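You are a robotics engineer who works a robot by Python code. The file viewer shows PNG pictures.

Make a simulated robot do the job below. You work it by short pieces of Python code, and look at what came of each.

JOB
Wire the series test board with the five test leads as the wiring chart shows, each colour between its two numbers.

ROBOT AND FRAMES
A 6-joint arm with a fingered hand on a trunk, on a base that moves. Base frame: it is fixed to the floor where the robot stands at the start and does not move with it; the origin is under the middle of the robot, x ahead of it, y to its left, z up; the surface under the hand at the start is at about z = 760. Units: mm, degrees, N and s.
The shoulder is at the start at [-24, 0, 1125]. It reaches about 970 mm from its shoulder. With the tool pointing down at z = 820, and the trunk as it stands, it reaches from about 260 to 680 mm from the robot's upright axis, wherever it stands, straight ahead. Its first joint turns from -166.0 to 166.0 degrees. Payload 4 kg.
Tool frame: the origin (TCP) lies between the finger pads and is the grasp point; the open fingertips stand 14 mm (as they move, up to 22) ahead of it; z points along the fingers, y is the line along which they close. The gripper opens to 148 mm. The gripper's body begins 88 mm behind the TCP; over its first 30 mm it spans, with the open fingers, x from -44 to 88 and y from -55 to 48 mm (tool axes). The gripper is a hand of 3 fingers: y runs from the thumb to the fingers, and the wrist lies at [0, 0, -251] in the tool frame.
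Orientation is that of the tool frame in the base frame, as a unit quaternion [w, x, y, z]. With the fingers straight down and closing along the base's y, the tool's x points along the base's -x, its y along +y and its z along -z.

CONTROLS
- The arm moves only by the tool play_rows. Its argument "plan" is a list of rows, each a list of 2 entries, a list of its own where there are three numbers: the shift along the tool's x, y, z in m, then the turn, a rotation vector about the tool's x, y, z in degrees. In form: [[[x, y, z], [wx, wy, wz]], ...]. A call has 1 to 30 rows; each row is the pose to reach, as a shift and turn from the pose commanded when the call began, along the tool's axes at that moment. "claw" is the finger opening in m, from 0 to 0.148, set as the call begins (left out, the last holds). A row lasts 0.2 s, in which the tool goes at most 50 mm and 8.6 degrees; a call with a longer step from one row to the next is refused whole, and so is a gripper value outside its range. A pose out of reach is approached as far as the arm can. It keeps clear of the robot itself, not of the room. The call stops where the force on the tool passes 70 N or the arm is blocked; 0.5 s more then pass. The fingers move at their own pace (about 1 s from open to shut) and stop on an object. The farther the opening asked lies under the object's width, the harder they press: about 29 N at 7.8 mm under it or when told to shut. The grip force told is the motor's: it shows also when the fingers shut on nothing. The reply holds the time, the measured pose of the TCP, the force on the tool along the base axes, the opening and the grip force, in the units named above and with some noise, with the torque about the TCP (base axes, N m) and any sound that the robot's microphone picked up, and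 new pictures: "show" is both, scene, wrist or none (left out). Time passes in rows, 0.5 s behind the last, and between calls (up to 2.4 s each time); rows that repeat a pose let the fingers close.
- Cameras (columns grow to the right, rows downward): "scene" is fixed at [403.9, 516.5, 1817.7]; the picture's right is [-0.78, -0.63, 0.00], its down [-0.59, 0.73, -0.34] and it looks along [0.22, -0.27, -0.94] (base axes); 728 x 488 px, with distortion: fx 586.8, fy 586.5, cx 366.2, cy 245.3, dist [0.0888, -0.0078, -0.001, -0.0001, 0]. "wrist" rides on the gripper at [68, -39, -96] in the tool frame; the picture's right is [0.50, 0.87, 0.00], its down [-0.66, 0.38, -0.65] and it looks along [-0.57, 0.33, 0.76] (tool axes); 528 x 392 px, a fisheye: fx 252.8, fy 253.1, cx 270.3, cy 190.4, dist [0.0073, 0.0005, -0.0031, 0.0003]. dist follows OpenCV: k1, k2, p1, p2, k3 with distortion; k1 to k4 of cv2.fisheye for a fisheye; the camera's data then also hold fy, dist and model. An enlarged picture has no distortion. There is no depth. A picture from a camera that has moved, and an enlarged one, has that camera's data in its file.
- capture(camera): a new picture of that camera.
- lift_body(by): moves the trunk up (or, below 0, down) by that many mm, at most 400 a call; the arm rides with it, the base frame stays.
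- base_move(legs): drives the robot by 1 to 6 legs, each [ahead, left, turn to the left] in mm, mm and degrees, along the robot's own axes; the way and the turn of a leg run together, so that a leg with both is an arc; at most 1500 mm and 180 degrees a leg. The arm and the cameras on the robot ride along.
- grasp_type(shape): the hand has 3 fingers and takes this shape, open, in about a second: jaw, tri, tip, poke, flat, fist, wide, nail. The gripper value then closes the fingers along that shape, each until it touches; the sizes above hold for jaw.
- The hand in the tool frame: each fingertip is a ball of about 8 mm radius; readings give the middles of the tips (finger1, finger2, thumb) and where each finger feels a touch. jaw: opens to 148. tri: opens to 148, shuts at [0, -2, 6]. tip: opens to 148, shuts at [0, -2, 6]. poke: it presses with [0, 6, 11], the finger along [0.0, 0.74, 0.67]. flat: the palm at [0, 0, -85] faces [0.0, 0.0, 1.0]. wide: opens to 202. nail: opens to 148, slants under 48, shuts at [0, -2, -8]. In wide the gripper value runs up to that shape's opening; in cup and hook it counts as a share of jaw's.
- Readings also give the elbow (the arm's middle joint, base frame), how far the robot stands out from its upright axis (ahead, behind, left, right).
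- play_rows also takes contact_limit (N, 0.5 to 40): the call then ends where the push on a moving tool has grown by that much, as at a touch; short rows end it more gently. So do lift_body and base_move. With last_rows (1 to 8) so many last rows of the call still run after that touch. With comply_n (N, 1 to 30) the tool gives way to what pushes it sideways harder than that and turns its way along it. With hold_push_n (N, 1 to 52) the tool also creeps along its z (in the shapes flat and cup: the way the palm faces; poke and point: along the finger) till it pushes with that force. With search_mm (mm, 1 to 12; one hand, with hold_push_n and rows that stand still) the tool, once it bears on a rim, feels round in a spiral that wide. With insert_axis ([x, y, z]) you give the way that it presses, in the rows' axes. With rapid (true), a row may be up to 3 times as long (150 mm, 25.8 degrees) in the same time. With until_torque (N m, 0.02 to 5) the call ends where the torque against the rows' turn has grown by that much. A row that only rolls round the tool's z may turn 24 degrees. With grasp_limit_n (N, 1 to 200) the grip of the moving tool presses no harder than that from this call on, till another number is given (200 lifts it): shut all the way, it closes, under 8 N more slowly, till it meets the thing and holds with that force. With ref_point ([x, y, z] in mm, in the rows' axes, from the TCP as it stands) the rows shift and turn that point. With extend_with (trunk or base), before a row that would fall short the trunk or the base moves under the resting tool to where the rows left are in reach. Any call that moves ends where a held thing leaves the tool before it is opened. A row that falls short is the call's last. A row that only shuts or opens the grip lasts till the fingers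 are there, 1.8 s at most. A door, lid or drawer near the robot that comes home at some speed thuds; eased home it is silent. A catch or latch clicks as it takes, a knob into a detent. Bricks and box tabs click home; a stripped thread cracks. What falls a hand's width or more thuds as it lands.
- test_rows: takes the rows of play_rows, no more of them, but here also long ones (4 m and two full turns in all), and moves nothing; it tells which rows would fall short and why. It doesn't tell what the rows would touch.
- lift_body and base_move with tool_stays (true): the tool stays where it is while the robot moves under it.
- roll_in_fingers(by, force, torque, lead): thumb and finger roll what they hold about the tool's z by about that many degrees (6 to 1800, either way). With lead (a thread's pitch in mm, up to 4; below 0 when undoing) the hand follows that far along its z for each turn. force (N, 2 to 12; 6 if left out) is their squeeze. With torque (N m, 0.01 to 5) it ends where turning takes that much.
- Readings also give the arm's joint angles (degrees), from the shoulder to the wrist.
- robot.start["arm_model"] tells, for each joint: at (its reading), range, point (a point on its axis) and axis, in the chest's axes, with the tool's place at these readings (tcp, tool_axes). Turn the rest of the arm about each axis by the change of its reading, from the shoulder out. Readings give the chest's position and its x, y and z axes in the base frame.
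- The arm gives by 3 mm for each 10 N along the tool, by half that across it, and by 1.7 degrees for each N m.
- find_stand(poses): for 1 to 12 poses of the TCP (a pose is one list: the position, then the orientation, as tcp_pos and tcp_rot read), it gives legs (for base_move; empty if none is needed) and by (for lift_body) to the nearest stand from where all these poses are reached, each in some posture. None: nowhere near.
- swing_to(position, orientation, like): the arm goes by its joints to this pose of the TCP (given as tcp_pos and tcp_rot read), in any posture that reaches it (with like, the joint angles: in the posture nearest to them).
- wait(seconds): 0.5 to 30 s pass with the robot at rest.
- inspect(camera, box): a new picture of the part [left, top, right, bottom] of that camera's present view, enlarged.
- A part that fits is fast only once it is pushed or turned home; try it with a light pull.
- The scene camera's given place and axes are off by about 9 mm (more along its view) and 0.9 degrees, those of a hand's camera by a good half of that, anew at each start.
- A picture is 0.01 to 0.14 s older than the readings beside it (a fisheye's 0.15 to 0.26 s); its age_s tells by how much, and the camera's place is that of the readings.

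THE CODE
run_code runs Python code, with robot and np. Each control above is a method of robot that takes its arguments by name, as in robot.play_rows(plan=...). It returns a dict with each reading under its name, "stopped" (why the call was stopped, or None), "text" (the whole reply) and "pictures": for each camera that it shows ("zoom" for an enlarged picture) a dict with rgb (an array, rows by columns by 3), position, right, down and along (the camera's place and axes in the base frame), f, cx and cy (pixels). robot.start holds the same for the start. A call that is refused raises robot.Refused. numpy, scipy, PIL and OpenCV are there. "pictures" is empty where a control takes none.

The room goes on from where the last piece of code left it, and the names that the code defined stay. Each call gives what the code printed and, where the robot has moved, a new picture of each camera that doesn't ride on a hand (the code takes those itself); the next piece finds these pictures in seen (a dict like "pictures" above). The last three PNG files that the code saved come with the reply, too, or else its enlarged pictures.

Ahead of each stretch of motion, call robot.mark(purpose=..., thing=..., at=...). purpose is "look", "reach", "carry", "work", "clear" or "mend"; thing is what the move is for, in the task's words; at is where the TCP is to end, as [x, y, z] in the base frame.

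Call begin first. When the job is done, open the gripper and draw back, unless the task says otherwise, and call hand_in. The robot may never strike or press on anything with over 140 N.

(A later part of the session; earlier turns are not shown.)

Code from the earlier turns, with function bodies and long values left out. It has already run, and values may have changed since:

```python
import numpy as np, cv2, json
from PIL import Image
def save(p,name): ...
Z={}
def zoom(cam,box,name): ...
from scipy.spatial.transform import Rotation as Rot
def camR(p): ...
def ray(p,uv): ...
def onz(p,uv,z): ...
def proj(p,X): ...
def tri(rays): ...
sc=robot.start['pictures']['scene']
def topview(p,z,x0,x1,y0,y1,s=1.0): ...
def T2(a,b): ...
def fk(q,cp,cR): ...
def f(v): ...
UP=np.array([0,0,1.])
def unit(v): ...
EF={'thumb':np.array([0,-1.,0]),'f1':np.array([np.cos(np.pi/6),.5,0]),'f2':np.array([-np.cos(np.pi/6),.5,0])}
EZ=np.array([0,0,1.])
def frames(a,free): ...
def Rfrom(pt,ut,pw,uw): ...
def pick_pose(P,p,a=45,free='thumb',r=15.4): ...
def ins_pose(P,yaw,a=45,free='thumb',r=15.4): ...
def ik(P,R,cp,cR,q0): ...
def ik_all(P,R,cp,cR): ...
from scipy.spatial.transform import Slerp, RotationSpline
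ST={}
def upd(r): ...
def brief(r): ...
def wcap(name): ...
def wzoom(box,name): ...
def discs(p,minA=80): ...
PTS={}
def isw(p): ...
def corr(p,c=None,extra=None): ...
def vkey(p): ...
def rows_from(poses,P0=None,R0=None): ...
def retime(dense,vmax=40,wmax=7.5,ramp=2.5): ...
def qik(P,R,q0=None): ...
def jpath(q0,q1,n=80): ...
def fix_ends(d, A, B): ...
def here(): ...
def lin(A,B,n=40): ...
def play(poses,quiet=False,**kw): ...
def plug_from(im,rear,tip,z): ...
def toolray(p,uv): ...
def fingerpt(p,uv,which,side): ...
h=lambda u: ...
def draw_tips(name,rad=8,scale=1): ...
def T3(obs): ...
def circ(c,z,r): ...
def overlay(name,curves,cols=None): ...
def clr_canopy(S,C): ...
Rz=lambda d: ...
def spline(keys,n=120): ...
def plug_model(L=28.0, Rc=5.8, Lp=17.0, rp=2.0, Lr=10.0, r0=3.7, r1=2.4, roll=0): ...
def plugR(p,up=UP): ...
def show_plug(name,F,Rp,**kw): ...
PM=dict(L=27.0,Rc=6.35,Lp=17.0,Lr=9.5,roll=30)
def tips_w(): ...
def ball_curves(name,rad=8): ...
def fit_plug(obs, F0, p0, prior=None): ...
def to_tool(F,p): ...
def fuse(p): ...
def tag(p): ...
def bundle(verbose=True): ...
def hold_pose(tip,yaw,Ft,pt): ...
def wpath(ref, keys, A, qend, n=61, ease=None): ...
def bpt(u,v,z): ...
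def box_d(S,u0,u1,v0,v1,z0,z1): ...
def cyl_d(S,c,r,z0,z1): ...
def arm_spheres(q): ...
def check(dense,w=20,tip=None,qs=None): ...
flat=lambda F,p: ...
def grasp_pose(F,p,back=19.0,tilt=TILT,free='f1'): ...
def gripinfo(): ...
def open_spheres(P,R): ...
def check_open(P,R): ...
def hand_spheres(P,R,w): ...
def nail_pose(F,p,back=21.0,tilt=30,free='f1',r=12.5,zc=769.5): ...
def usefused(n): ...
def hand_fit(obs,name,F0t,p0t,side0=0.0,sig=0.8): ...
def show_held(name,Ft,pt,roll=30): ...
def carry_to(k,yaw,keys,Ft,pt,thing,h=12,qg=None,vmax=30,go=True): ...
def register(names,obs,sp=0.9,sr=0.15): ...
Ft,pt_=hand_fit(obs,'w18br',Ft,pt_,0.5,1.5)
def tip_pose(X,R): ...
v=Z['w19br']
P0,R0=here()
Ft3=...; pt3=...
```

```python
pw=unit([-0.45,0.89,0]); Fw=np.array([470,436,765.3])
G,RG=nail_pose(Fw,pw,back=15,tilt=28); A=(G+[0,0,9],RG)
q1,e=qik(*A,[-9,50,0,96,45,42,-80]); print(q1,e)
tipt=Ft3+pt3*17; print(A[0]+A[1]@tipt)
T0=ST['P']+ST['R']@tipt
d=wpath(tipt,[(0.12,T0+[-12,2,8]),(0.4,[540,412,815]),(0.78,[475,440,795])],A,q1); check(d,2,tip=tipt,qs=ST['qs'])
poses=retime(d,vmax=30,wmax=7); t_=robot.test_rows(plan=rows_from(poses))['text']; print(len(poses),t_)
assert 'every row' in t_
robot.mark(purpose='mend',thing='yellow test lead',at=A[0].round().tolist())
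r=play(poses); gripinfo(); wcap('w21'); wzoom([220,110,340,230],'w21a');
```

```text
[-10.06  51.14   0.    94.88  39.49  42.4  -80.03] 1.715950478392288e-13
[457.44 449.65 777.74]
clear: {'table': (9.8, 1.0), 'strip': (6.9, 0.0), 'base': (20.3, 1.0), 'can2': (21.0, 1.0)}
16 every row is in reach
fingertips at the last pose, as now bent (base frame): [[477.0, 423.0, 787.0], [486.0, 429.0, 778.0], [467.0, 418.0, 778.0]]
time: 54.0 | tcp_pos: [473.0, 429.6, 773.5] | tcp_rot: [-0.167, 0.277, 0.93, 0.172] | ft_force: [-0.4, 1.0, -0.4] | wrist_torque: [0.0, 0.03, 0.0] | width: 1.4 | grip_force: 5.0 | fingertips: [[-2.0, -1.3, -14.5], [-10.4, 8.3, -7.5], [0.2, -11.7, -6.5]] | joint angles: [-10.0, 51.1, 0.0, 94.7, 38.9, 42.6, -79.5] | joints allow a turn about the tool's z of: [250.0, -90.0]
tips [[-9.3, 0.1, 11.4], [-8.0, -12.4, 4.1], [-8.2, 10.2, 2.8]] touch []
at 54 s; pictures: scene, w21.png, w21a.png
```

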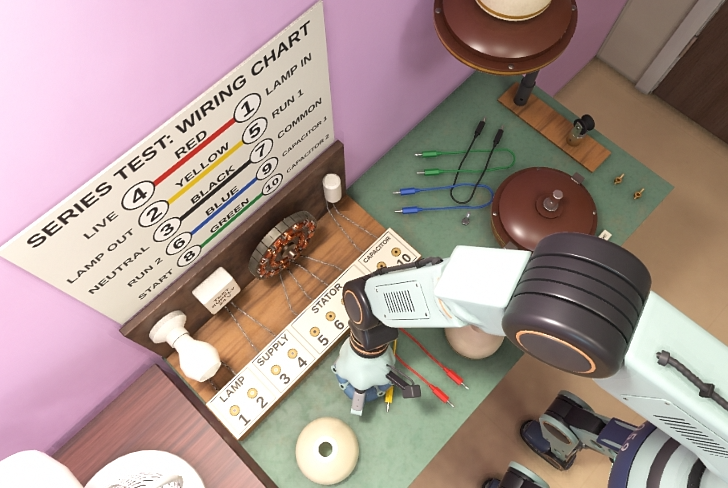

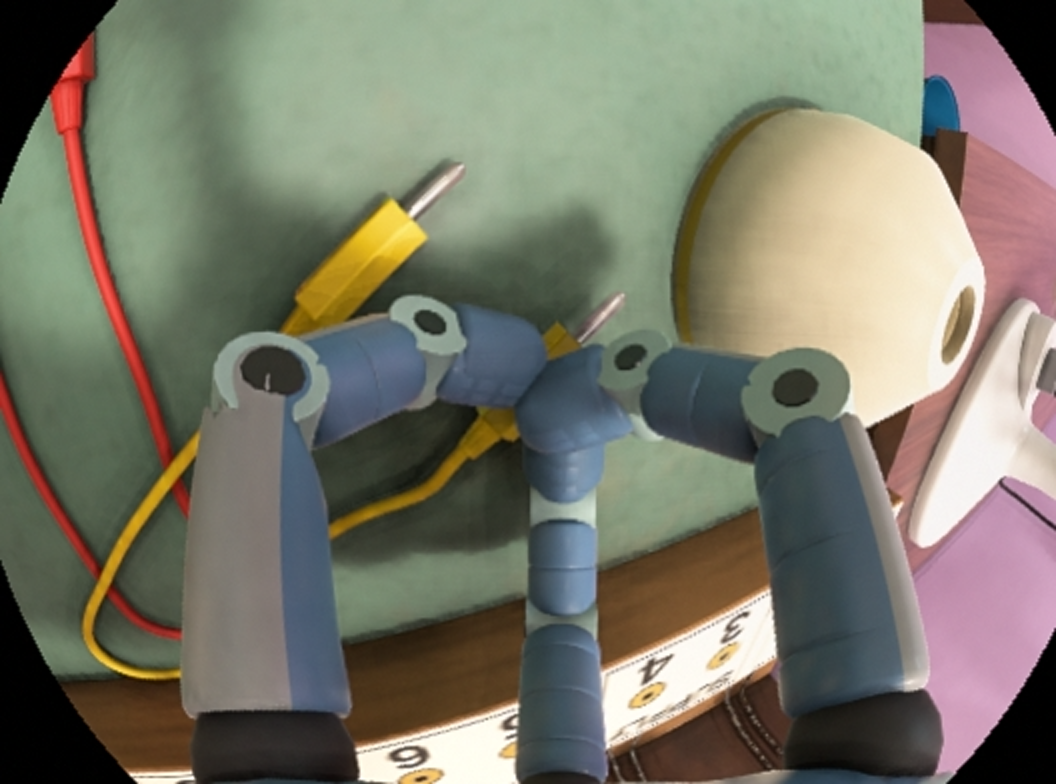

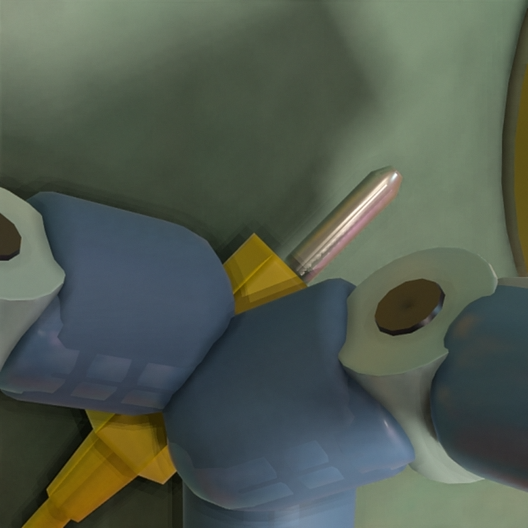

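```python
P0,R0=here()
robot.mark(purpose='mend',thing='yellow test lead',at=(P0-[0,0,6]).round().tolist())
r=play([(P0-[0,0,dz],R0) for dz in (2,4,5,6)],contact_limit=2.5,quiet=True); gripinfo()
TILT=36; pn,un_=frames(TILT,'f1'); B=np.c_[pn,np.cross(un_,pn),un_]
G,RG=nail_pose(Fw,pw,back=22,tilt=TILT)
r=play([here()]*2+retime(lin(here(),(G+[0,0,8],RG))),claw=0.026,grasp_limit_n=200)
wzoom([220,110,340,230],'w22a');
```

```text
tips [[-9.3, 0.1, 11.4], [-8.0, -12.4, 4.1], [-8.2, 10.2, 2.8]] touch []
time: 57.6 | tcp_pos: [473.7, 422.5, 775.4] | tcp_rot: [-0.213, 0.274, 0.91, 0.225] | ft_force: [-0.2, -0.2, -0.3] | wrist_torque: [0.01, -0.03, 0.03] | width: 26.7 | grip_force: 0.0 | fingertips: [[18.1, 9.8, -6.9], [-17.6, 10.6, -7.4], [0.1, -20.9, -7.8]] | joint angles: [-6.1, 54.2, 0.0, 91.4, 44.4, 50.6, -86.3] | joints allow a turn about the tool's z of: [260.0, -80.0]
at 58 s; pictures: scene, w22a.png
```

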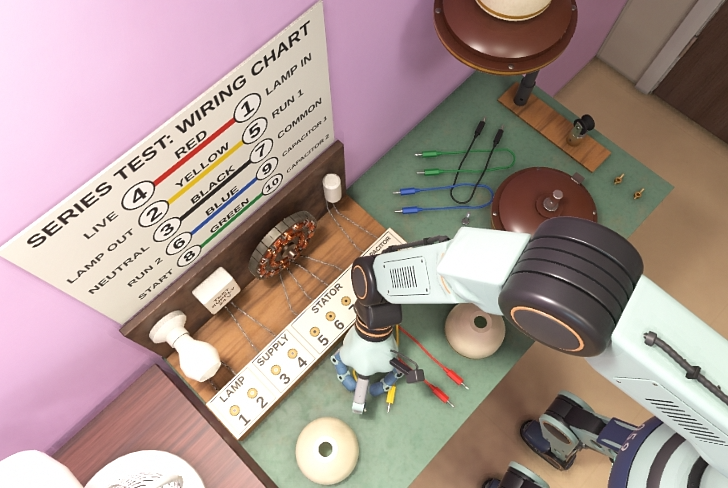

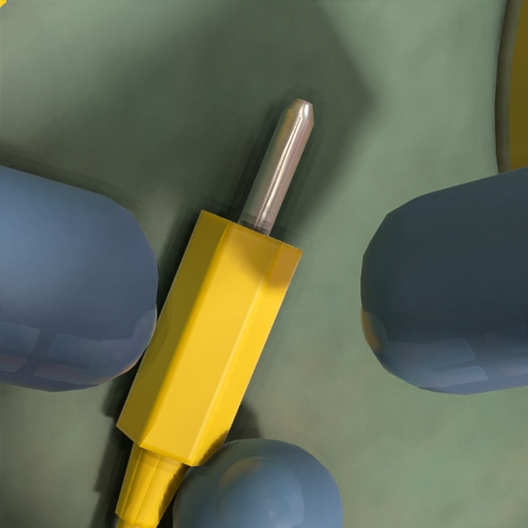

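```python
wzoom([215,120,345,250],'w22b')
F,p=fit_plug([('w22a',16.8,(303,99)),('w22a',None,(254,228)),('w22a',None,(137,520))],Fw,pw,flat); p[2]=0;p=unit(p); print(F,p)
Image.fromarray(overlay('w22b',[F+c@plugR(p).T for c in plug_model(**PM)],[(255,0,255)])).save('fit.png')
G,RG=nail_pose(F,p,back=21.5,tilt=TILT); print(G-ST['P']); check([(G,RG)]*2,26)
```

```text
res [ 0.5  0.2  0.5 -0.1 -0.5 -0.5] sd [0.28 0.4  0.5 ] [0.71 0.65]
[464.64 430.62 765.19] [-0.82  0.57  0.  ]
[ 0.6   1.44 -8.7 ]
clear: {'table': (-3.9, 0.0), 'strip': (4.2, 0.0), 'base': (8.1, 0.0), 'can2': (32.4, 0.0)}
at 58 s; pictures: w22b.png, fit.png
```

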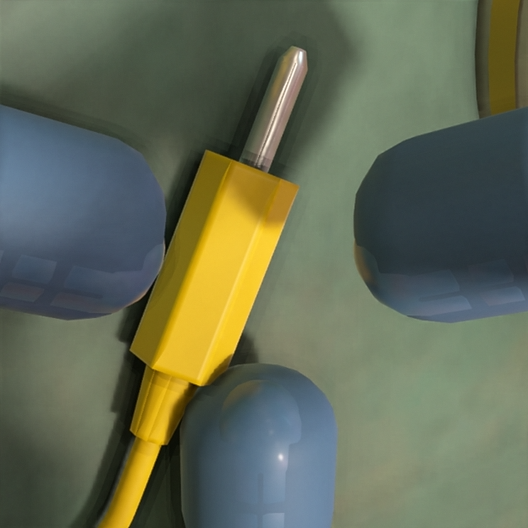

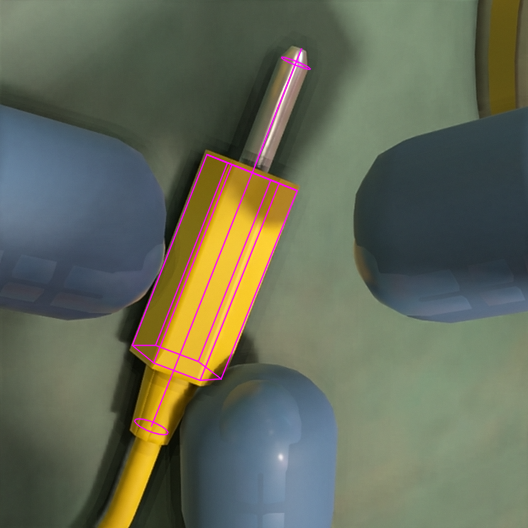

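```python
usefused('w22b')
d=spline([here(),(G+[0,0,7],RG)]); poses=retime(d,wmax=7)+[(G+[0,0,dz],RG) for dz in (5.5,4,3,2,1,0,-1,-2)]
robot.mark(purpose='mend',thing='yellow test lead',at=G.round().tolist())
r=play(poses,contact_limit=5); print(ST['P']-G); print(tips_w()); gripinfo()
P0,R0=here()
r=play([(P0-[0,0,dz],R0) for dz in (0.7,1.4,2,2)],claw=0.012); gripinfo(); print(tips_w())
wzoom([220,110,340,230],'w23a');
```

```text
time: 61.0 | tcp_pos: [475.2, 425.6, 770.7] | tcp_rot: [-0.259, 0.038, 0.951, 0.165] | ft_force: [-0.1, 0.2, 0.9] | wrist_torque: [-0.03, -0.02, -0.01] | width: 26.6 | grip_force: 0.1 | fingertips: [[18.1, 9.8, -6.9], [-17.6, 10.6, -7.4], [0.1, -20.9, -7.8]] | touch: [-, -, [-4.0, -44.4, -7.6]] | joint angles: [-10.2, 61.2, 0.0, 74.4, 25.5, 66.1, -91.5] | joints allow a turn about the tool's z of: [260.0, -80.0] | stopped in row 14: the force on the tool changed by as much as was asked; the commanded pose now lies on the row's line, as far along as the tool got
[0.9  1.66 4.  ]
[[464.44 432.3  788.32]
 [495.61 433.36 770.93]
 [475.56 403.3  770.93]]
tips [[12.6, 0.6, 17.7], [-12.4, -18.0, 0.1], [-13.0, 18.1, 0.2]] touch [None, None, [-25.2, 36.5, -8.9]]
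time: 62.9 | tcp_pos: [475.3, 425.3, 767.7] | tcp_rot: [-0.26, 0.037, 0.951, 0.165] | ft_force: [-0.1, 0.1, 0.7] | wrist_torque: [0.01, 0.0, 0.0] | width: 13.5 | grip_force: 2.9 | fingertips: [[11.4, 5.5, -10.2], [-12.6, 7.0, -9.2], [0.4, -14.8, -9.9]] | touch: [-, [-9.6, 0.0, -4.4], [-5.5, -10.8, -4.2]] | joint angles: [-10.2, 61.4, 0.0, 74.3, 25.6, 66.0, -91.7] | joints allow a turn about the tool's z of: [260.0, -80.0]
tips [[4.2, 0.9, 15.7], [-11.4, -12.4, 3.1], [-11.5, 13.0, 3.9]] touch [None, [-9.3, -4.8, -1.3], [-10.7, 6.6, -2.6]]
[[471.25 426.91 783.36]
 [491.69 429.03 770.84]
 [477.42 408.04 771.57]]
at 63 s; pictures: scene, w23a.png
```

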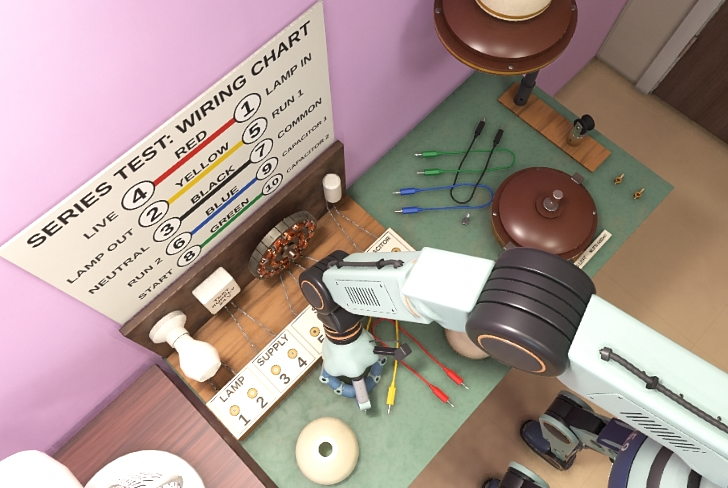

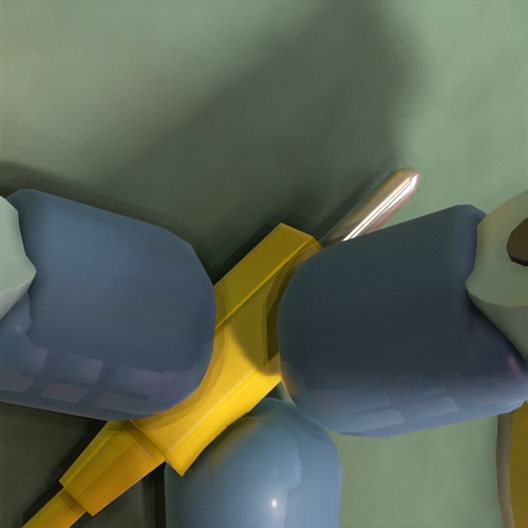

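```python
P0,R0=here()
r=play([(P0-[0,0,dz],R0) for dz in (1,2,2)]); gripinfo(); print(tips_w())
r=play([here()]*3,claw=0.0088); gripinfo(); print(tips_w())
wzoom([220,110,340,230],'w24a');
```

```text
time: 64.2 | tcp_pos: [476.0, 424.3, 767.4] | tcp_rot: [-0.26, 0.038, 0.951, 0.165] | ft_force: [-0.8, 1.0, 5.3] | wrist_torque: [-0.09, -0.03, -0.03] | width: 13.1 | grip_force: 3.8 | fingertips: [[11.5, 6.2, -9.0], [-12.6, 7.0, -9.2], [-0.2, -13.8, -9.2]] | touch: [-, [-10.6, 1.3, -3.1], [-4.0, -37.8, -8.1]] | joint angles: [-10.2, 61.5, 0.0, 74.2, 25.5, 65.9, -91.5] | joints allow a turn about the tool's z of: [260.0, -80.0]
tips [[5.3, 0.4, 15.0], [-11.4, -12.4, 3.1], [-11.1, 11.9, 3.3]] touch [None, [-8.7, -6.4, -2.5], [-22.9, 30.7, -6.6]]
[[471.4  426.99 782.34]
 [492.4  428.   770.53]
 [478.42 408.23 770.7 ]]
time: 65.5 | tcp_pos: [476.1, 424.0, 767.1] | tcp_rot: [-0.26, 0.038, 0.951, 0.165] | ft_force: [0.2, 0.7, 3.7] | mean force: [-0.66, -0.61, 3.92] | wrist_torque: [-0.1, 0.01, 0.01] | width: 10.0 | grip_force: 4.5 | fingertips: [[8.9, 4.1, -9.6], [-9.7, 8.1, -8.3], [0.1, -13.3, -8.8]] | touch: [[4.4, 2.0, -1.3], [-8.9, 0.8, -4.0], [-4.2, -8.5, -2.0]] | joint angles: [-10.2, 61.6, 0.0, 74.1, 25.4, 65.9, -91.5] | joints allow a turn about the tool's z of: [260.0, -80.0]
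tips [[2.3, 0.9, 13.5], [-8.4, -11.9, 4.2], [-10.5, 11.6, 3.3]] touch [[3.1, 0.5, 3.9], [-8.3, -5.1, -1.1], [-7.6, 5.3, -3.0]]
[[473.7  424.54 780.6 ]
 [489.74 429.   771.29]
 [478.15 408.53 770.37]]
at 66 s; pictures: scene, w24a.png
```

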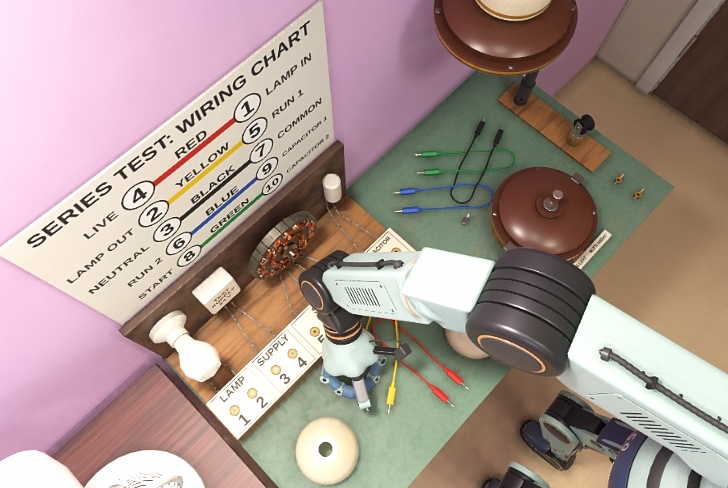

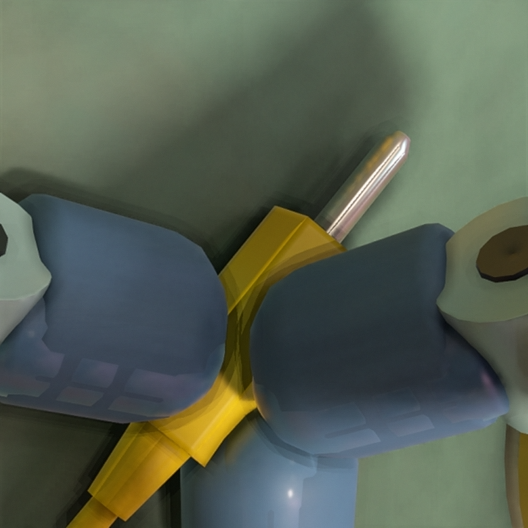

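```python
P0,R0=here()
robot.mark(purpose='carry',thing='yellow test lead',at=(P0+[0,0,24]).round().tolist())
r=play([(P0+[0,0,dz],R0) for dz in (3,9,17,24)]); gripinfo()
wzoom([225,110,345,240],'w25b');
```

```text
time: 66.8 | tcp_pos: [475.8, 425.5, 790.1] | tcp_rot: [-0.26, 0.039, 0.951, 0.166] | ft_force: [0.0, 0.7, -0.4] | wrist_torque: [0.02, 0.0, 0.01] | width: 10.6 | grip_force: 6.3 | fingertips: [[9.2, 6.4, -9.1], [-10.7, 7.2, -9.0], [0.1, -13.3, -8.8]] | touch: [[4.2, 2.8, -1.6], [-9.7, 1.0, -3.5], [-4.6, -9.1, -3.8]] | joint angles: [-10.2, 58.7, 0.0, 75.8, 25.4, 67.0, -91.1] | joints allow a turn about the tool's z of: [260.0, -80.0]
tips [[3.7, -0.9, 13.9], [-9.9, -11.6, 4.0], [-10.5, 11.6, 3.3]] touch [[3.1, -0.3, 4.3], [-8.4, -5.7, -1.8], [-9.1, 5.6, -1.9]]
at 67 s; pictures: scene, w25b.png
```

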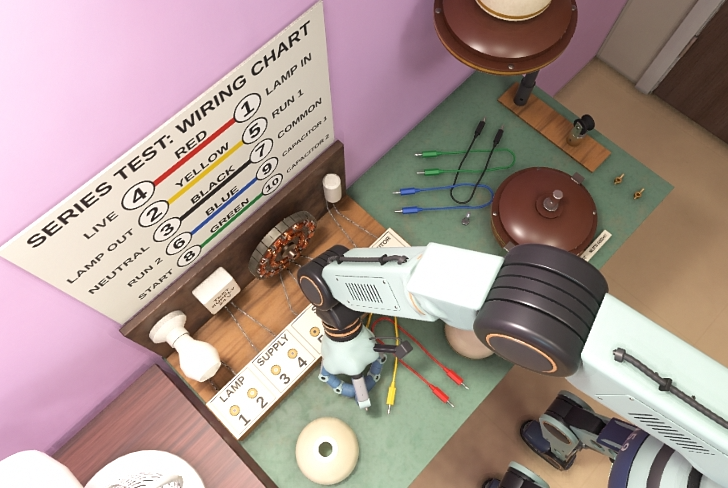

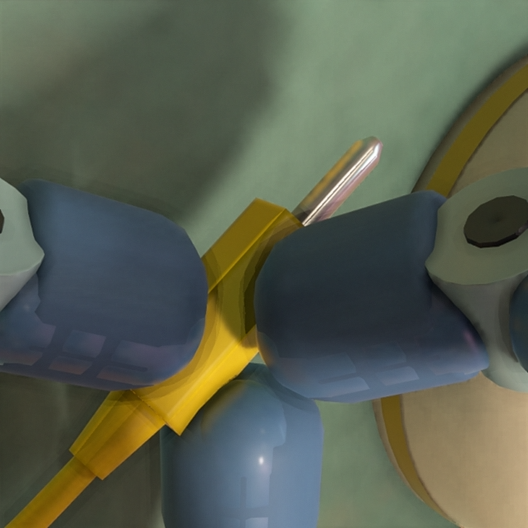

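```python
Ft,pt_=hand_fit([('w25b',16.8,(378,140)),('w25b',-36.5,(86,465)),('w25b',None,(304,215))],'w25b',B@np.array([13,0,-3]),pn)
for depth in (0,4):
    A=hold_pose(PTS['S5']-[0,0,depth],5,Ft,pt_); check([A,A],6)
T0=ST['P']+ST['R']@(Ft+pt_*17)
A,_=carry_to(5,5,[(0.25,T0+[22,-8,20]),(0.7,[550,408,822])],Ft,pt_,'yellow test lead',h=9)
wzoom([225,110,345,240],'w26b'); wzoom([255,60,345,170],'w26c'); zoom('scene',[300,316,330,338],'s26b');
```

```text
res [-1.2 -0.9 -0.3 -0.4 -1.2 -0. ] sd [0.51 1.33 1.32] [4.57 6.39]
face [10.63  3.46  0.76] dir [0.98 0.17 0.12] angle to z 61.7
clear: {'table': (28.8, 0.0), 'strip': (-5.7, 0.0), 'base': (13.8, 0.0)}
clear: {'table': (24.8, 0.0), 'strip': (-9.2, 0.0), 'base': (9.9, 0.0)}
goal joints [ -20.09   49.91    0.    118.33   17.03  -57.93 -113.48] 0.0
clear: {'table': (23.0, 0.0), 'strip': (4.2, 1.0), 'base': (23.5, 1.0)}
17 every row is in reach
time: 70.7 | tcp_pos: [600.2, 394.8, 836.8] | tcp_rot: [0.509, -0.179, 0.839, -0.064] | ft_force: [0.0, 0.1, -1.1] | wrist_torque: [0.04, 0.0, -0.02] | width: 8.9 | grip_force: 3.4 | fingertips: [[8.4, 5.5, -10.3], [-11.0, 8.3, -8.0], [0.4, -12.7, -8.0]] | touch: [[5.0, -2.5, -3.1], [-8.7, 0.9, -2.0], [-3.4, -8.3, -4.4]] | joint angles: [-19.9, 50.1, 0.0, 118.2, 16.9, -58.1, -113.5] | joints allow a turn about the tool's z of: [280.0, -60.0]
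tips [[2.1, -0.6, 14.2], [-9.1, -12.7, 3.3], [-9.6, 11.2, 2.9]] touch [[0.7, 4.7, 4.3], [-6.9, -5.1, -2.5], [-8.3, 5.5, -0.6]]
[-0.04  0.24 -0.14] [-0.08 -0.11 -0.07]
at 71 s; pictures: scene, w26b.png, w26c.png, s26b.png
```

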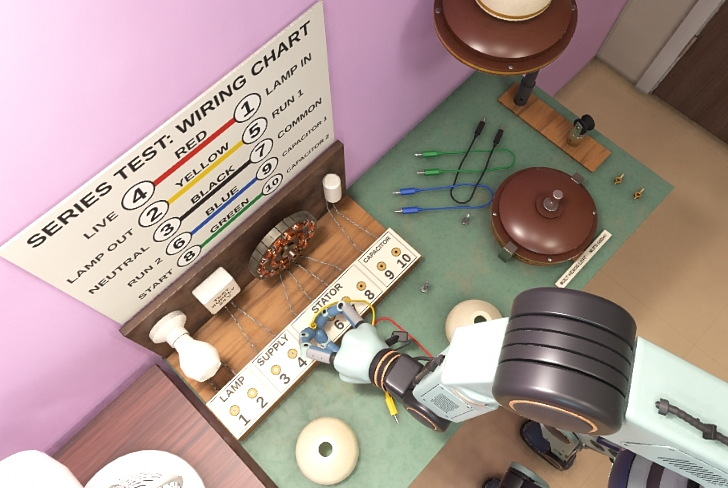

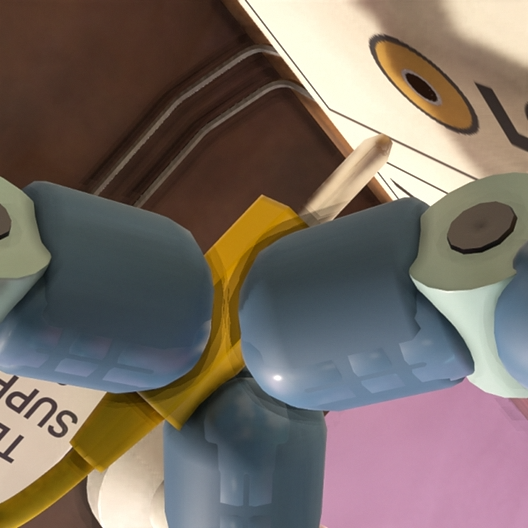

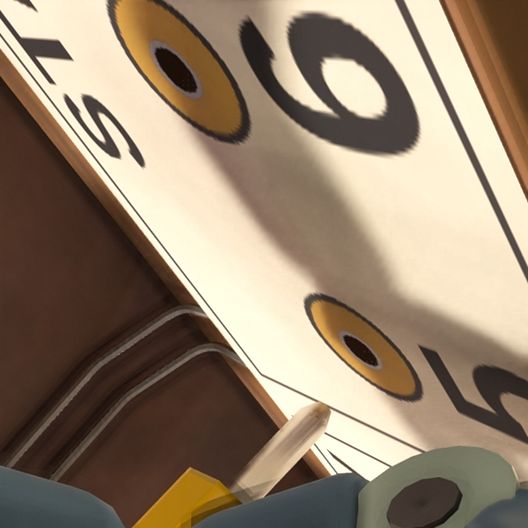

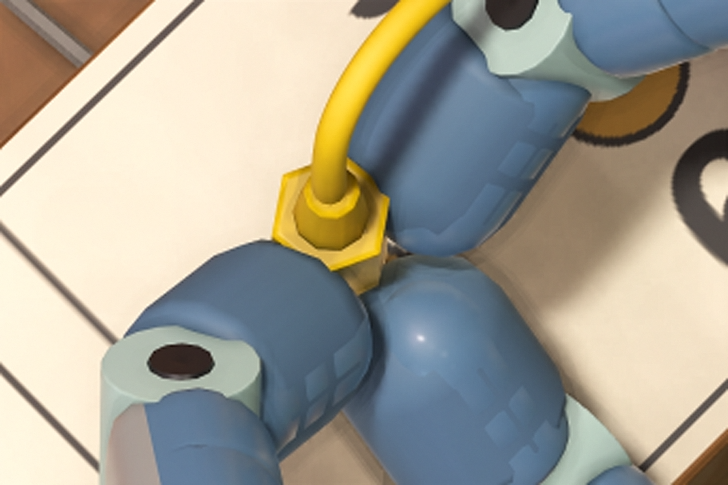

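```python
register(['w26b','w26c'],[('w26c','S6',(176,66)),('w26c','S5',(360,351)),('w26b','S5',(421.5,86))])
obs=[('w26br',16.8,(387,138)),('w26br',-36.5,(85,458)),('w26br',None,(314,212)),('s26b',-36.5,(330,195)),('s26b',-27,(332,217))]
Ft,pt_=hand_fit(obs,'w26br',Ft,pt_,0.0,1.5)
v=Z['w26br']; tipw=v['P']+v['R']@(Ft+pt_*17); print('tip-S5',tipw-PTS['S5'],'dir',v['R']@pt_)
print('f1 joint',fingerpt(v,(481,226),'f1',8.5))
Image.fromarray(cv2.resize(show_held('w26br',Ft,pt_,roll=45),None,fx=1.5,fy=1.5)).save('fit.png')
for lean in (0,8,15):
    A=hold_pose(PTS['S5'],5,Ft,pt_); dR=Rot.from_rotvec(np.radians(lean)*np.array([-np.sin(np.radians(5)),np.cos(np.radians(5)),0])).as_matrix()
    A=(PTS['S5']+dR@(A[0]-PTS['S5']),dR@A[1]); print(lean,A[1]@pt_); check([A,A],4)
```

```text
reg [ 0.86  0.03 -0.2  -0.08 -0.01  0.01] [-0.28  0.67  0.1  -0.87  0.23 -0.08]
res [-0.9 -0.6  2.2  0.9 -1.1  0.  -1.1  0.2 -1.4 -0. ] sd [0.63 0.44 0.25] [0.83 1.09]
face [11.78  3.21  1.32] dir [0.99 0.12 0.08] angle to z 59.1
tip-S5 [0.31 1.12 7.11] dir [ 0.04  0.04 -1.  ]
f1 joint [ 31.76 -13.71]
0 [ 0.  0. -1.]
clear: {'table': (32.7, 0.0), 'strip': (-2.5, 0.0), 'base': (17.0, 0.0)}
8 [-0.14 -0.01 -0.99]
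clear: {'strip': (3.3, 0.0), 'base': (23.3, 0.0)}
15 [-0.26 -0.02 -0.97]
clear: {'strip': (7.4, 0.0), 'base': (27.4, 0.0)}
at 71 s; pictures: fit.png
```

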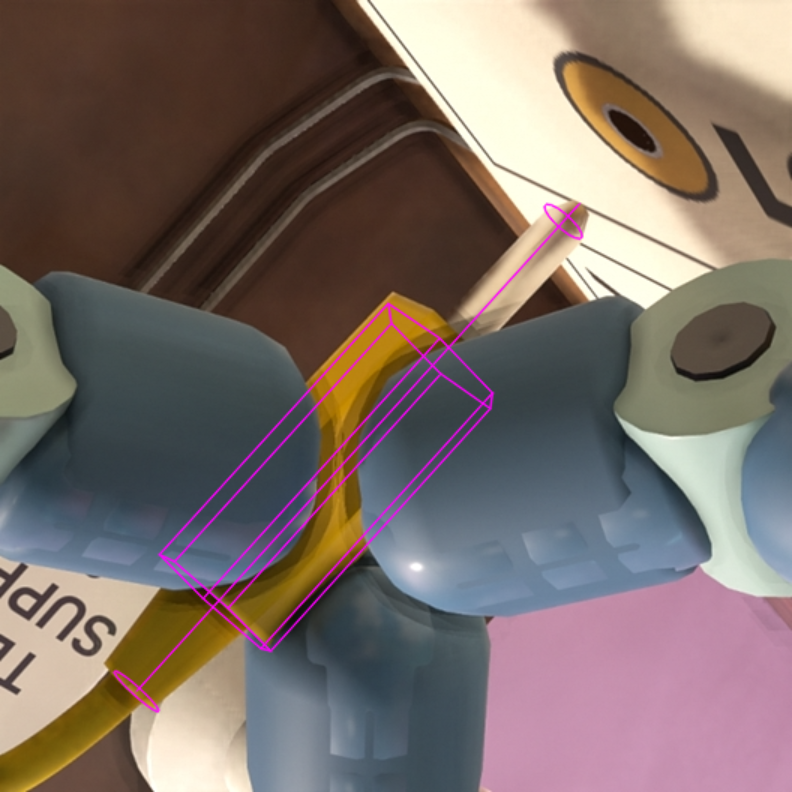

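```python
PM=dict(L=27.8,Rc=6.4,Lp=17.0,Lr=9.7,roll=30); SR=-37.5; SB=-27.8; STIP=16.9
obs=[('w26br',STIP,(387,138)),('w26br',SR,(85,458)),('w26br',None,(314,212)),('s26b',SR,(330,195)),('s26b',SB,(332,217))]
Ft,pt_=hand_fit(obs,'w26br',Ft,pt_,0.0,1.5); tipt=Ft+pt_*17
print('tip-S5',v['P']+v['R']@tipt-PTS['S5'])
def lean_R(R,deg,yaw): return Rot.from_rotvec(np.radians(deg)*np.array([-np.sin(np.radians(yaw)),np.cos(np.radians(yaw)),0])).as_matrix()@R
def tip_path(X1,R1,n=30):
    X0=ST['P']+ST['R']@tipt; sl=Slerp([0,1],Rot.from_matrix([ST['R'],R1]))
    return [(X0+(X1-X0)*t-sl(t).as_matrix()@tipt,sl(t).as_matrix()) for t in np.linspace(0,1,n)]
usefused('w26br'); S=PTS['S5']
R1=lean_R(hold_pose(S,5,Ft,pt_)[1],15,5)
d=tip_path(S+[0,0,2.5],R1); check(d,4)
robot.mark(purpose='work',thing='yellow test lead',at=d[-1][0].round().tolist())
r=play(retime(d,wmax=5)); gripinfo()
wzoom([225,110,345,240],'w27b'); wzoom([285,115,345,175],'w27c'); zoom('scene',[295,311,325,333],'s27b');
```

```text
res [-0.5 -1.1  1.9  1.4 -1.1  0.8 -1.2 -0.7 -1.5  0.1] sd [0.57 0.4  0.24] [0.75 0.97]
face [12.79  2.45  0.19] dir [0.99 0.1  0.05] angle to z 56.9
tip-S5 [2.19 2.44 6.44]
clear: {'strip': (3.0, 0.0), 'base': (22.2, 0.0)}
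time: 72.5 | tcp_pos: [607.3, 394.3, 831.1] | tcp_rot: [0.354, -0.229, 0.905, -0.055] | ft_force: [0.1, 1.1, -1.8] | wrist_torque: [-0.02, 0.02, 0.03] | width: 7.9 | grip_force: 0.7 | fingertips: [[10.1, 5.3, -8.8], [-10.7, 7.0, -6.5], [0.4, -12.7, -8.0]] | touch: [-, [-10.4, 1.8, -1.7], [-3.8, -7.5, -4.3]] | joint angles: [-18.3, 43.4, 0.0, 110.9, 24.8, -25.3, -127.8] | joints allow a turn about the tool's z of: [300.0, -40.0]
tips [[4.0, 0.5, 13.8], [-8.5, -11.4, 1.9], [-9.6, 11.2, 2.9]] touch [None, [-7.6, -6.8, -3.4], [-8.2, 4.6, -0.7]]
at 73 s; pictures: scene, w27b.png, w27c.png, s27b.png
```

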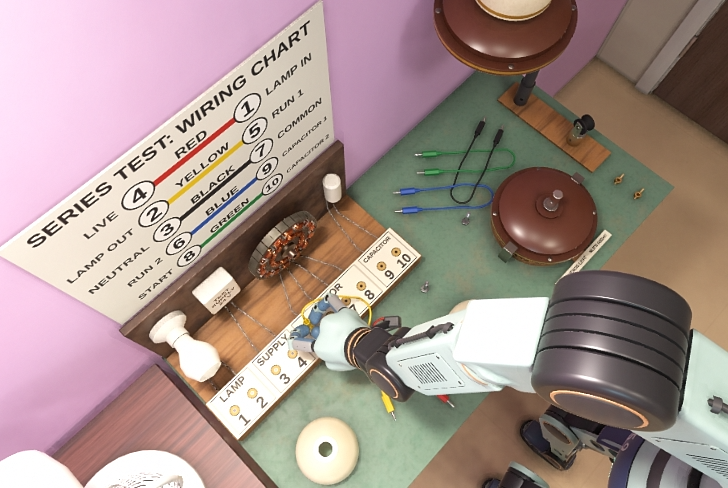

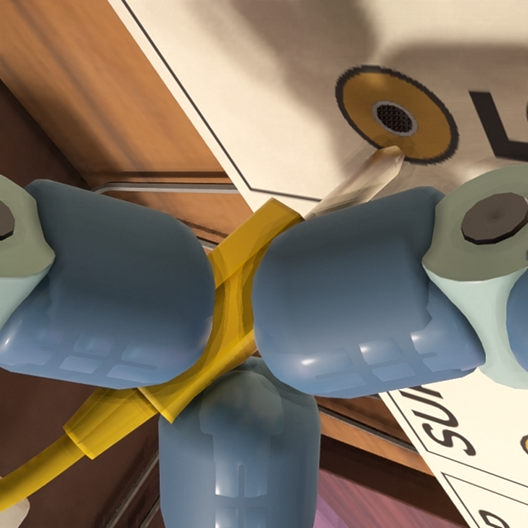

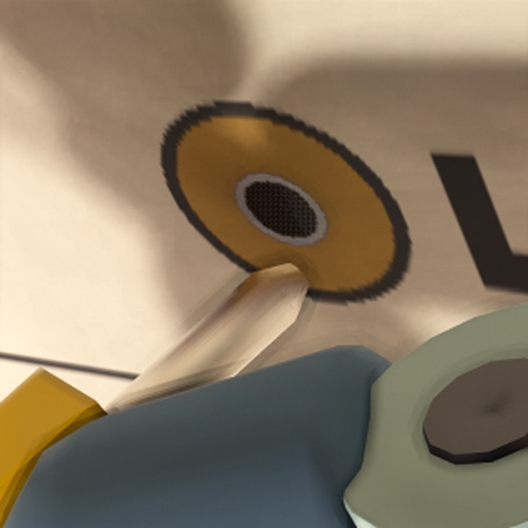

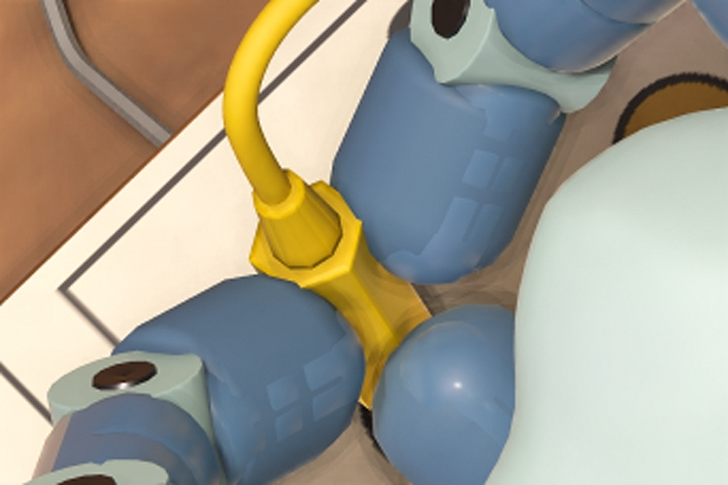

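```python
r=play([here()]*2,claw=0.0057); gripinfo()
wzoom([225,110,345,240],'w28b'); wzoom([285,115,345,175],'w28c'); zoom('scene',[295,311,325,333],'s28b');
```

```text
time: 74.0 | tcp_pos: [607.4, 394.4, 831.1] | tcp_rot: [0.354, -0.229, 0.905, -0.055] | ft_force: [-0.3, -0.7, -0.1] | mean force: [0.12, -0.22, -0.25] | wrist_torque: [-0.03, 0.01, 0.01] | width: 6.7 | grip_force: 5.0 | fingertips: [[6.2, 3.9, -10.9], [-11.2, 8.3, -7.1], [0.4, -12.7, -8.0]] | touch: [[-0.1, -0.8, -4.1], [-8.6, 2.0, -0.4], [-3.6, -8.1, -1.3]] | joint angles: [-18.3, 43.5, 0.0, 110.9, 24.8, -25.3, -127.8] | joints allow a turn about the tool's z of: [300.0, -40.0]
tips [[-0.5, -0.3, 13.1], [-8.7, -12.8, 2.5], [-9.6, 11.2, 2.9]] touch [[-2.8, 0.6, 3.0], [-5.5, -6.0, -3.5], [-6.6, 5.2, -3.2]]
at 75 s; pictures: scene, w28b.png, w28c.png, s28b.png
```

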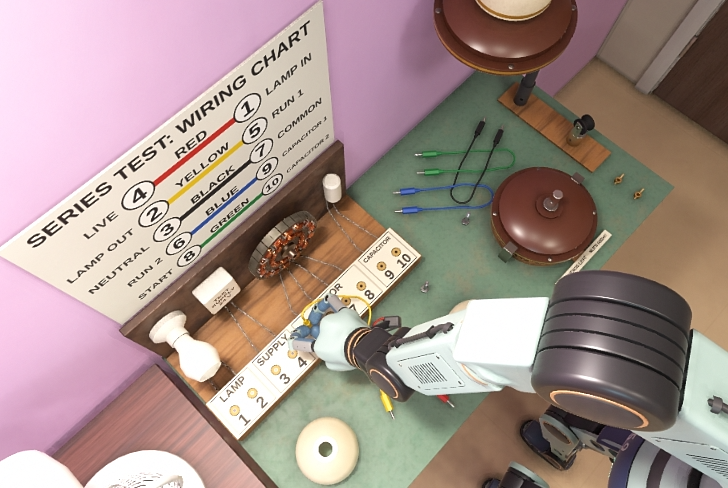

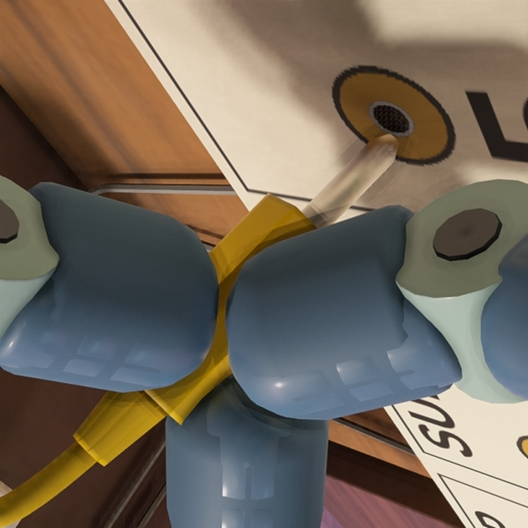

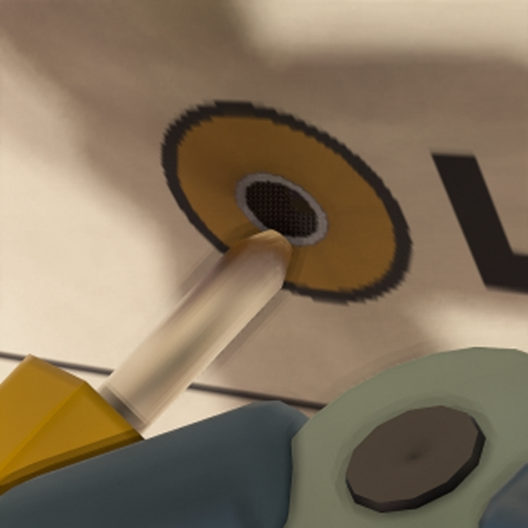

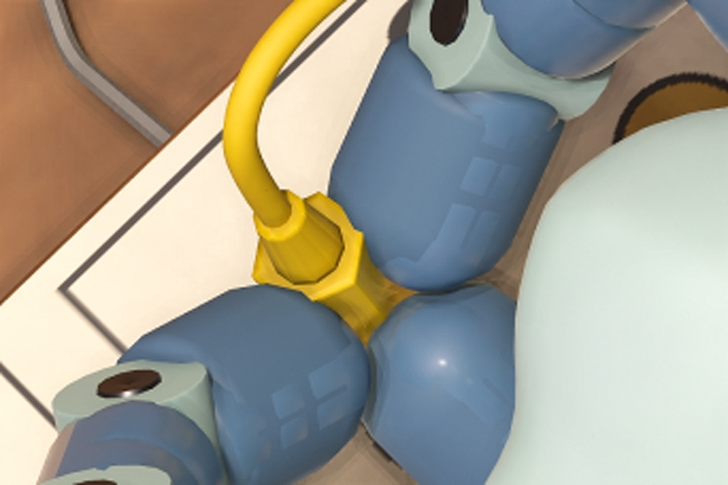

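```python
register(['w28b','w28c'],[('w28c','S5',(282,208)),('w28b','S5',(392,118))])
obs=[('w28cr',STIP,(279,237)),('w28br',SR,(89,450)),('w28cr',None,(124,407)),('s28b',SR,(278,216)),('s28b',SB,(308,248))]
Ft,pt_=hand_fit(obs,'w28br',Ft,pt_,0.0,1.5); tipt=Ft+pt_*17; v=Z['w28br']
print('tip-S5',v['P']+v['R']@tipt-PTS['S5'],v['R']@pt_)
for z in (0,1,2,3): print(z,onz(corr(Z['w28cr']),(279,237),PTS['S5'][2]+z)-PTS['S5'])
Image.fromarray(np.hstack([show_held('w28br',Ft,pt_,roll=45),show_held('w28cr',Ft,pt_,roll=45)])).save('fit.png')
```

```text
reg [ 0.18  0.23  0.43  0.   -0.   -0.  ] [ 0.12 -0.03 -0.29  0.16]
res [ 0.3  0.2  2.5  1.1  0.3  0.2 -1.7 -0.3 -0.6  0.1] sd [0.39 0.33 0.37] [0.62 0.69]
face [13.98  1.74 -0.76] dir [0.99 0.09 0.06] angle to z 57.4
tip-S5 [-0.37  0.88  1.56] [-0.27 -0.02 -0.96]
0 [1.66 2.56 0.  ]
1 [0.48 1.52 1.  ]
2 [-0.7   0.49  2.  ]
3 [-1.87 -0.55  3.  ]
at 75 s; pictures: fit.png
```

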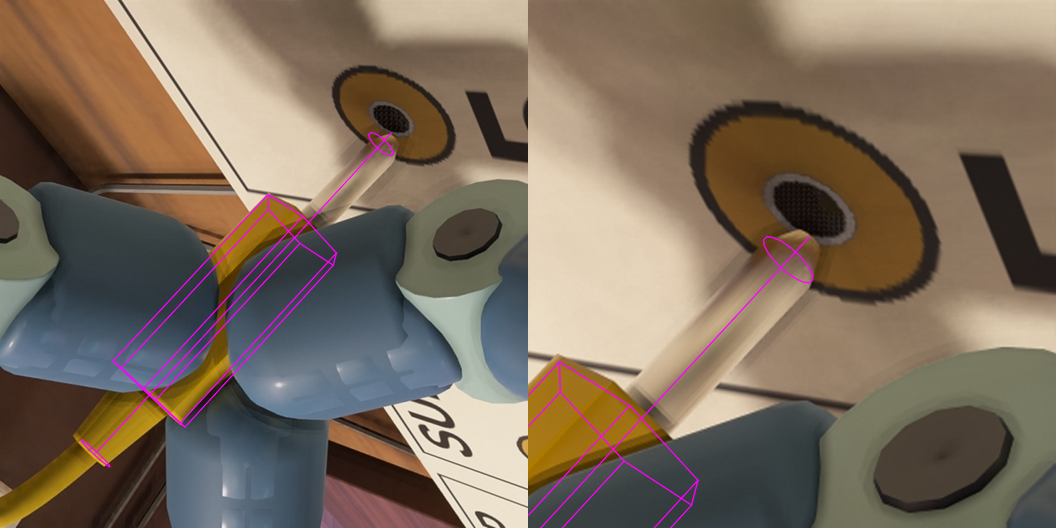

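```python
P0,R0=here()
poses=[(P0+np.array(dv),R0) for dv in [(0.5,-0.6,-0.7),(0.5,-0.6,-1.5),(0.5,-0.6,-2.2),(0.4,-0.6,-2.9),(0.3,-0.6,-3.6),(0.2,-0.6,-4.3),(0.1,-0.6,-5.0)]]
r=play(poses,contact_limit=2); gripinfo()
wzoom([225,110,345,240],'w29b'); wzoom([285,115,345,175],'w29c');
```

```text
time: 76.4 | tcp_pos: [609.0, 392.1, 825.7] | tcp_rot: [0.354, -0.229, 0.905, -0.055] | ft_force: [-1.1, -0.1, -0.7] | wrist_torque: [0.03, 0.05, 0.01] | width: 5.6 | grip_force: 0.8 | fingertips: [[8.4, 5.4, -9.8], [-11.2, 8.3, -7.1], [0.2, -12.1, -7.3]] | touch: [[3.8, 1.1, -1.3], [-9.4, 1.8, -1.4], [-4.2, -8.6, -3.3]] | joint angles: [-18.0, 44.1, 0.0, 110.7, 24.1, -25.6, -127.2] | joints allow a turn about the tool's z of: [300.0, -40.0]
tips [[2.3, -0.5, 13.8], [-8.7, -12.8, 2.5], [-9.0, 10.6, 2.5]] touch [[2.3, 0.9, 3.3], [-6.7, -6.3, -3.1], [-8.4, 5.3, -2.0]]
at 77 s; pictures: scene, w29b.png, w29c.png
```

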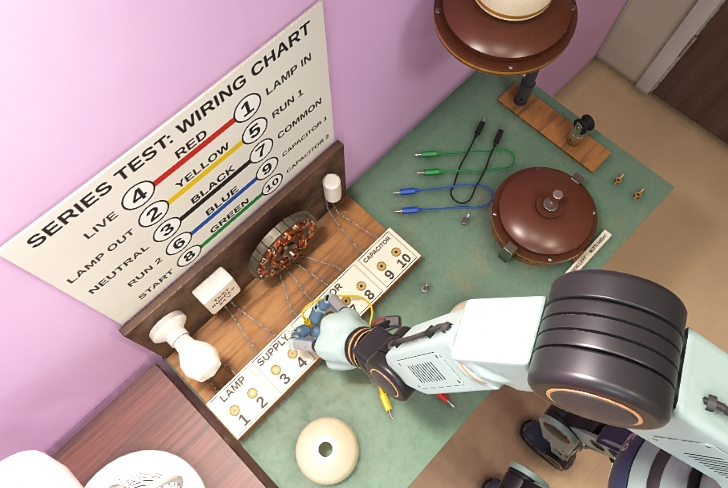

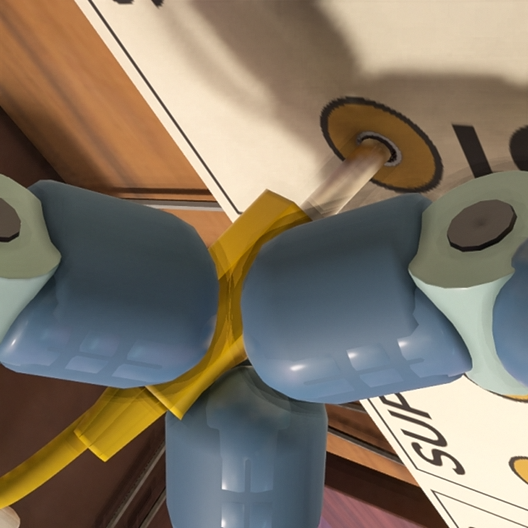

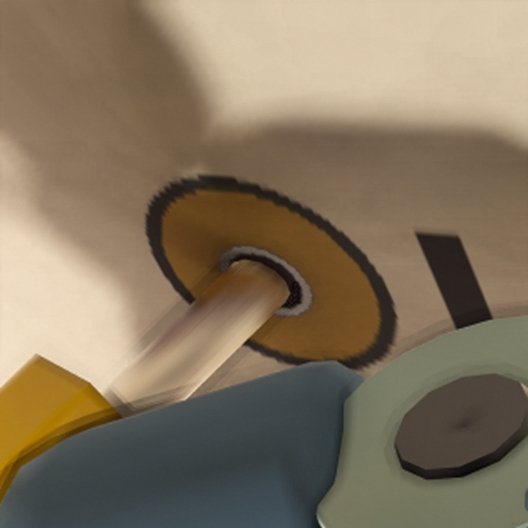

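```python
register(['w29b','w29c'],[('w29c','S5',(266,281))]); usefused('w29br')
Ct=Ft-pt_*22.0      # pinch point on the plug's axis, tool frame
C0=ST['P']+ST['R']@Ct; print('C-S',C0-S)
def C_path(keys,n=40):
    ks=[(ST['P']+ST['R']@Ct,ST['R'])]+keys; return [(P-R@Ct,R) for P,R in spline(ks,n)]
R0=ST['R']; R1=lean_R(R0,5,5)
d=C_path([(S+[5,0.4,35.5],lean_R(R0,2,5)),(S+[0.5,0,34],lean_R(R0,4,5)),(S+[0,0,31],R1)]); check(d,4)
poses=retime(d,vmax=1.6,wmax=2,ramp=1); print(len(poses))
robot.mark(purpose='work',thing='yellow test lead',at=d[-1][0].round().tolist())
r=play(poses,contact_limit=3); gripinfo(); print('C-S',ST['P']+ST['R']@Ct-S)
wzoom([225,110,345,240],'w30b'); zoom('scene',[298,314,328,336],'s30b');
```

```text
reg [ 0.49 -0.01  0.6  -0.   -0.    0.  ] [-0.07  0.05]
C-S [10.8   0.02 34.44]
clear: {'strip': (7.4, 1.0), 'base': (27.4, 1.0)}
10
time: 79.6 | tcp_pos: [596.1, 393.1, 825.3] | tcp_rot: [0.313, -0.231, 0.92, -0.049] | ft_force: [0.3, 1.0, -0.2] | wrist_torque: [-0.01, -0.02, 0.01] | width: 5.9 | grip_force: 0.1 | fingertips: [[7.8, 5.4, -7.4], [-11.2, 8.3, -7.1], [0.2, -12.1, -7.3]] | touch: [-, [-8.9, 1.2, -2.3], [-4.4, -8.7, -3.0]] | joint angles: [-18.1, 42.8, 0.0, 110.1, 30.3, -18.9, -133.2] | joints allow a turn about the tool's z of: [300.0, -40.0] | stopped in row 10: the force on the tool changed by as much as was asked; the commanded pose now lies on the row's line, as far along as the tool got
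tips [[3.3, -0.8, 11.5], [-8.7, -12.8, 2.5], [-9.0, 10.6, 2.5]] touch [None, [-7.1, -5.5, -2.3], [-8.4, 5.3, -2.4]]
C-S [-0.46 -0.01 32.37]
at 80 s; pictures: scene, w30b.png, s30b.png
```

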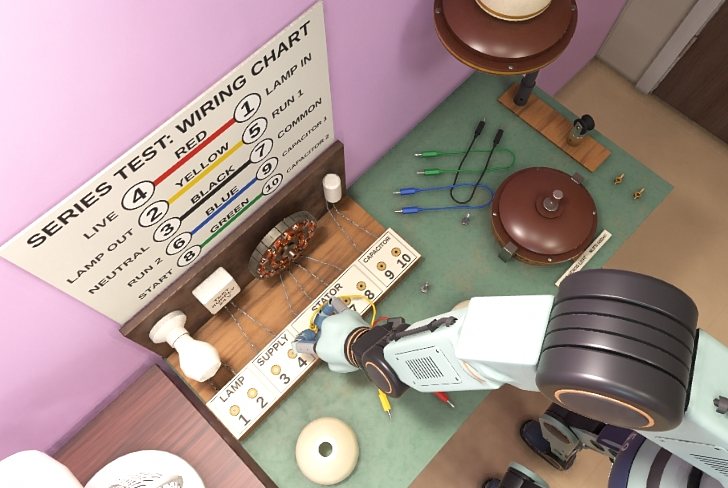

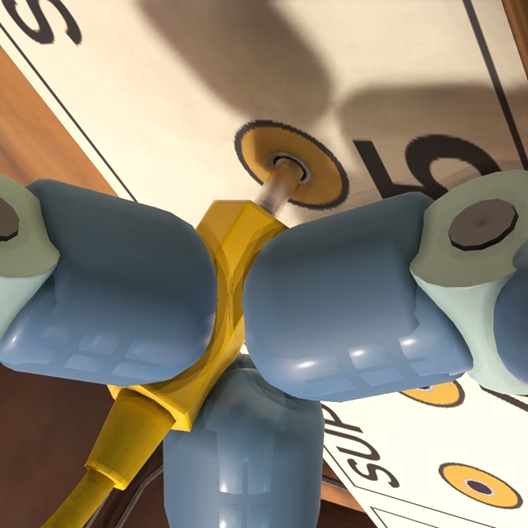

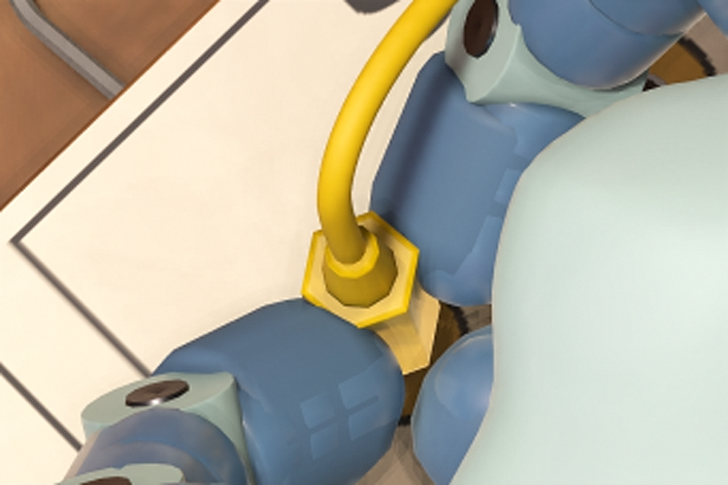

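```python
def azim(X): 
    sh=fk(ST['q'],ST['cp'],ST['cR'])[2][1]; return np.degrees(np.arctan2(X[1]-sh[1],X[0]-sh[0]))
def over_pose(S,yaw,gam,hgt,ef=-1.0,free='f1'):
    # plug axis upright through S; fingertip middles' plane crosses it hgt above the panel
    pt,ut=frames(90-gam,free); h_=np.array([np.cos(np.radians(yaw)),np.sin(np.radians(yaw)),0]); R=Rfrom(pt,ut,-UP,-h_)
    return S+[0,0,hgt]-R@(ef*EF[free]-8*EZ),R
for yaw in (10,14,17,20):
    A=over_pose(S,yaw,8,10+22); print(yaw,qik(*A,[-17,42,0,105,0,10,-110]))
print(azim(S),ST['q'])
```

```text
10 (array([ -15.44,   47.47,    0.  ,   84.71,   -5.08,   32.62, -110.73]), np.float64(2.6044304221724254e-13))
14 (array([ -15.2 ,   47.45,    0.  ,   84.75,   -3.94,   32.53, -115.88]), np.float64(2.813288318567702e-13))
17 (array([ -15.03,   47.44,    0.  ,   84.74,   -3.08,   32.51, -119.75]), np.float64(1.5636466140959876e-13))
20 (array([ -14.85,   47.45,    0.  ,   84.71,   -2.21,   32.54, -123.63]), np.float64(2.672769019863704e-13))
15.196374363429497 [ -18.1   42.8    0.   110.1   30.3  -18.9 -133.2]
at 80 s; pictures: none, as the robot has not moved
```

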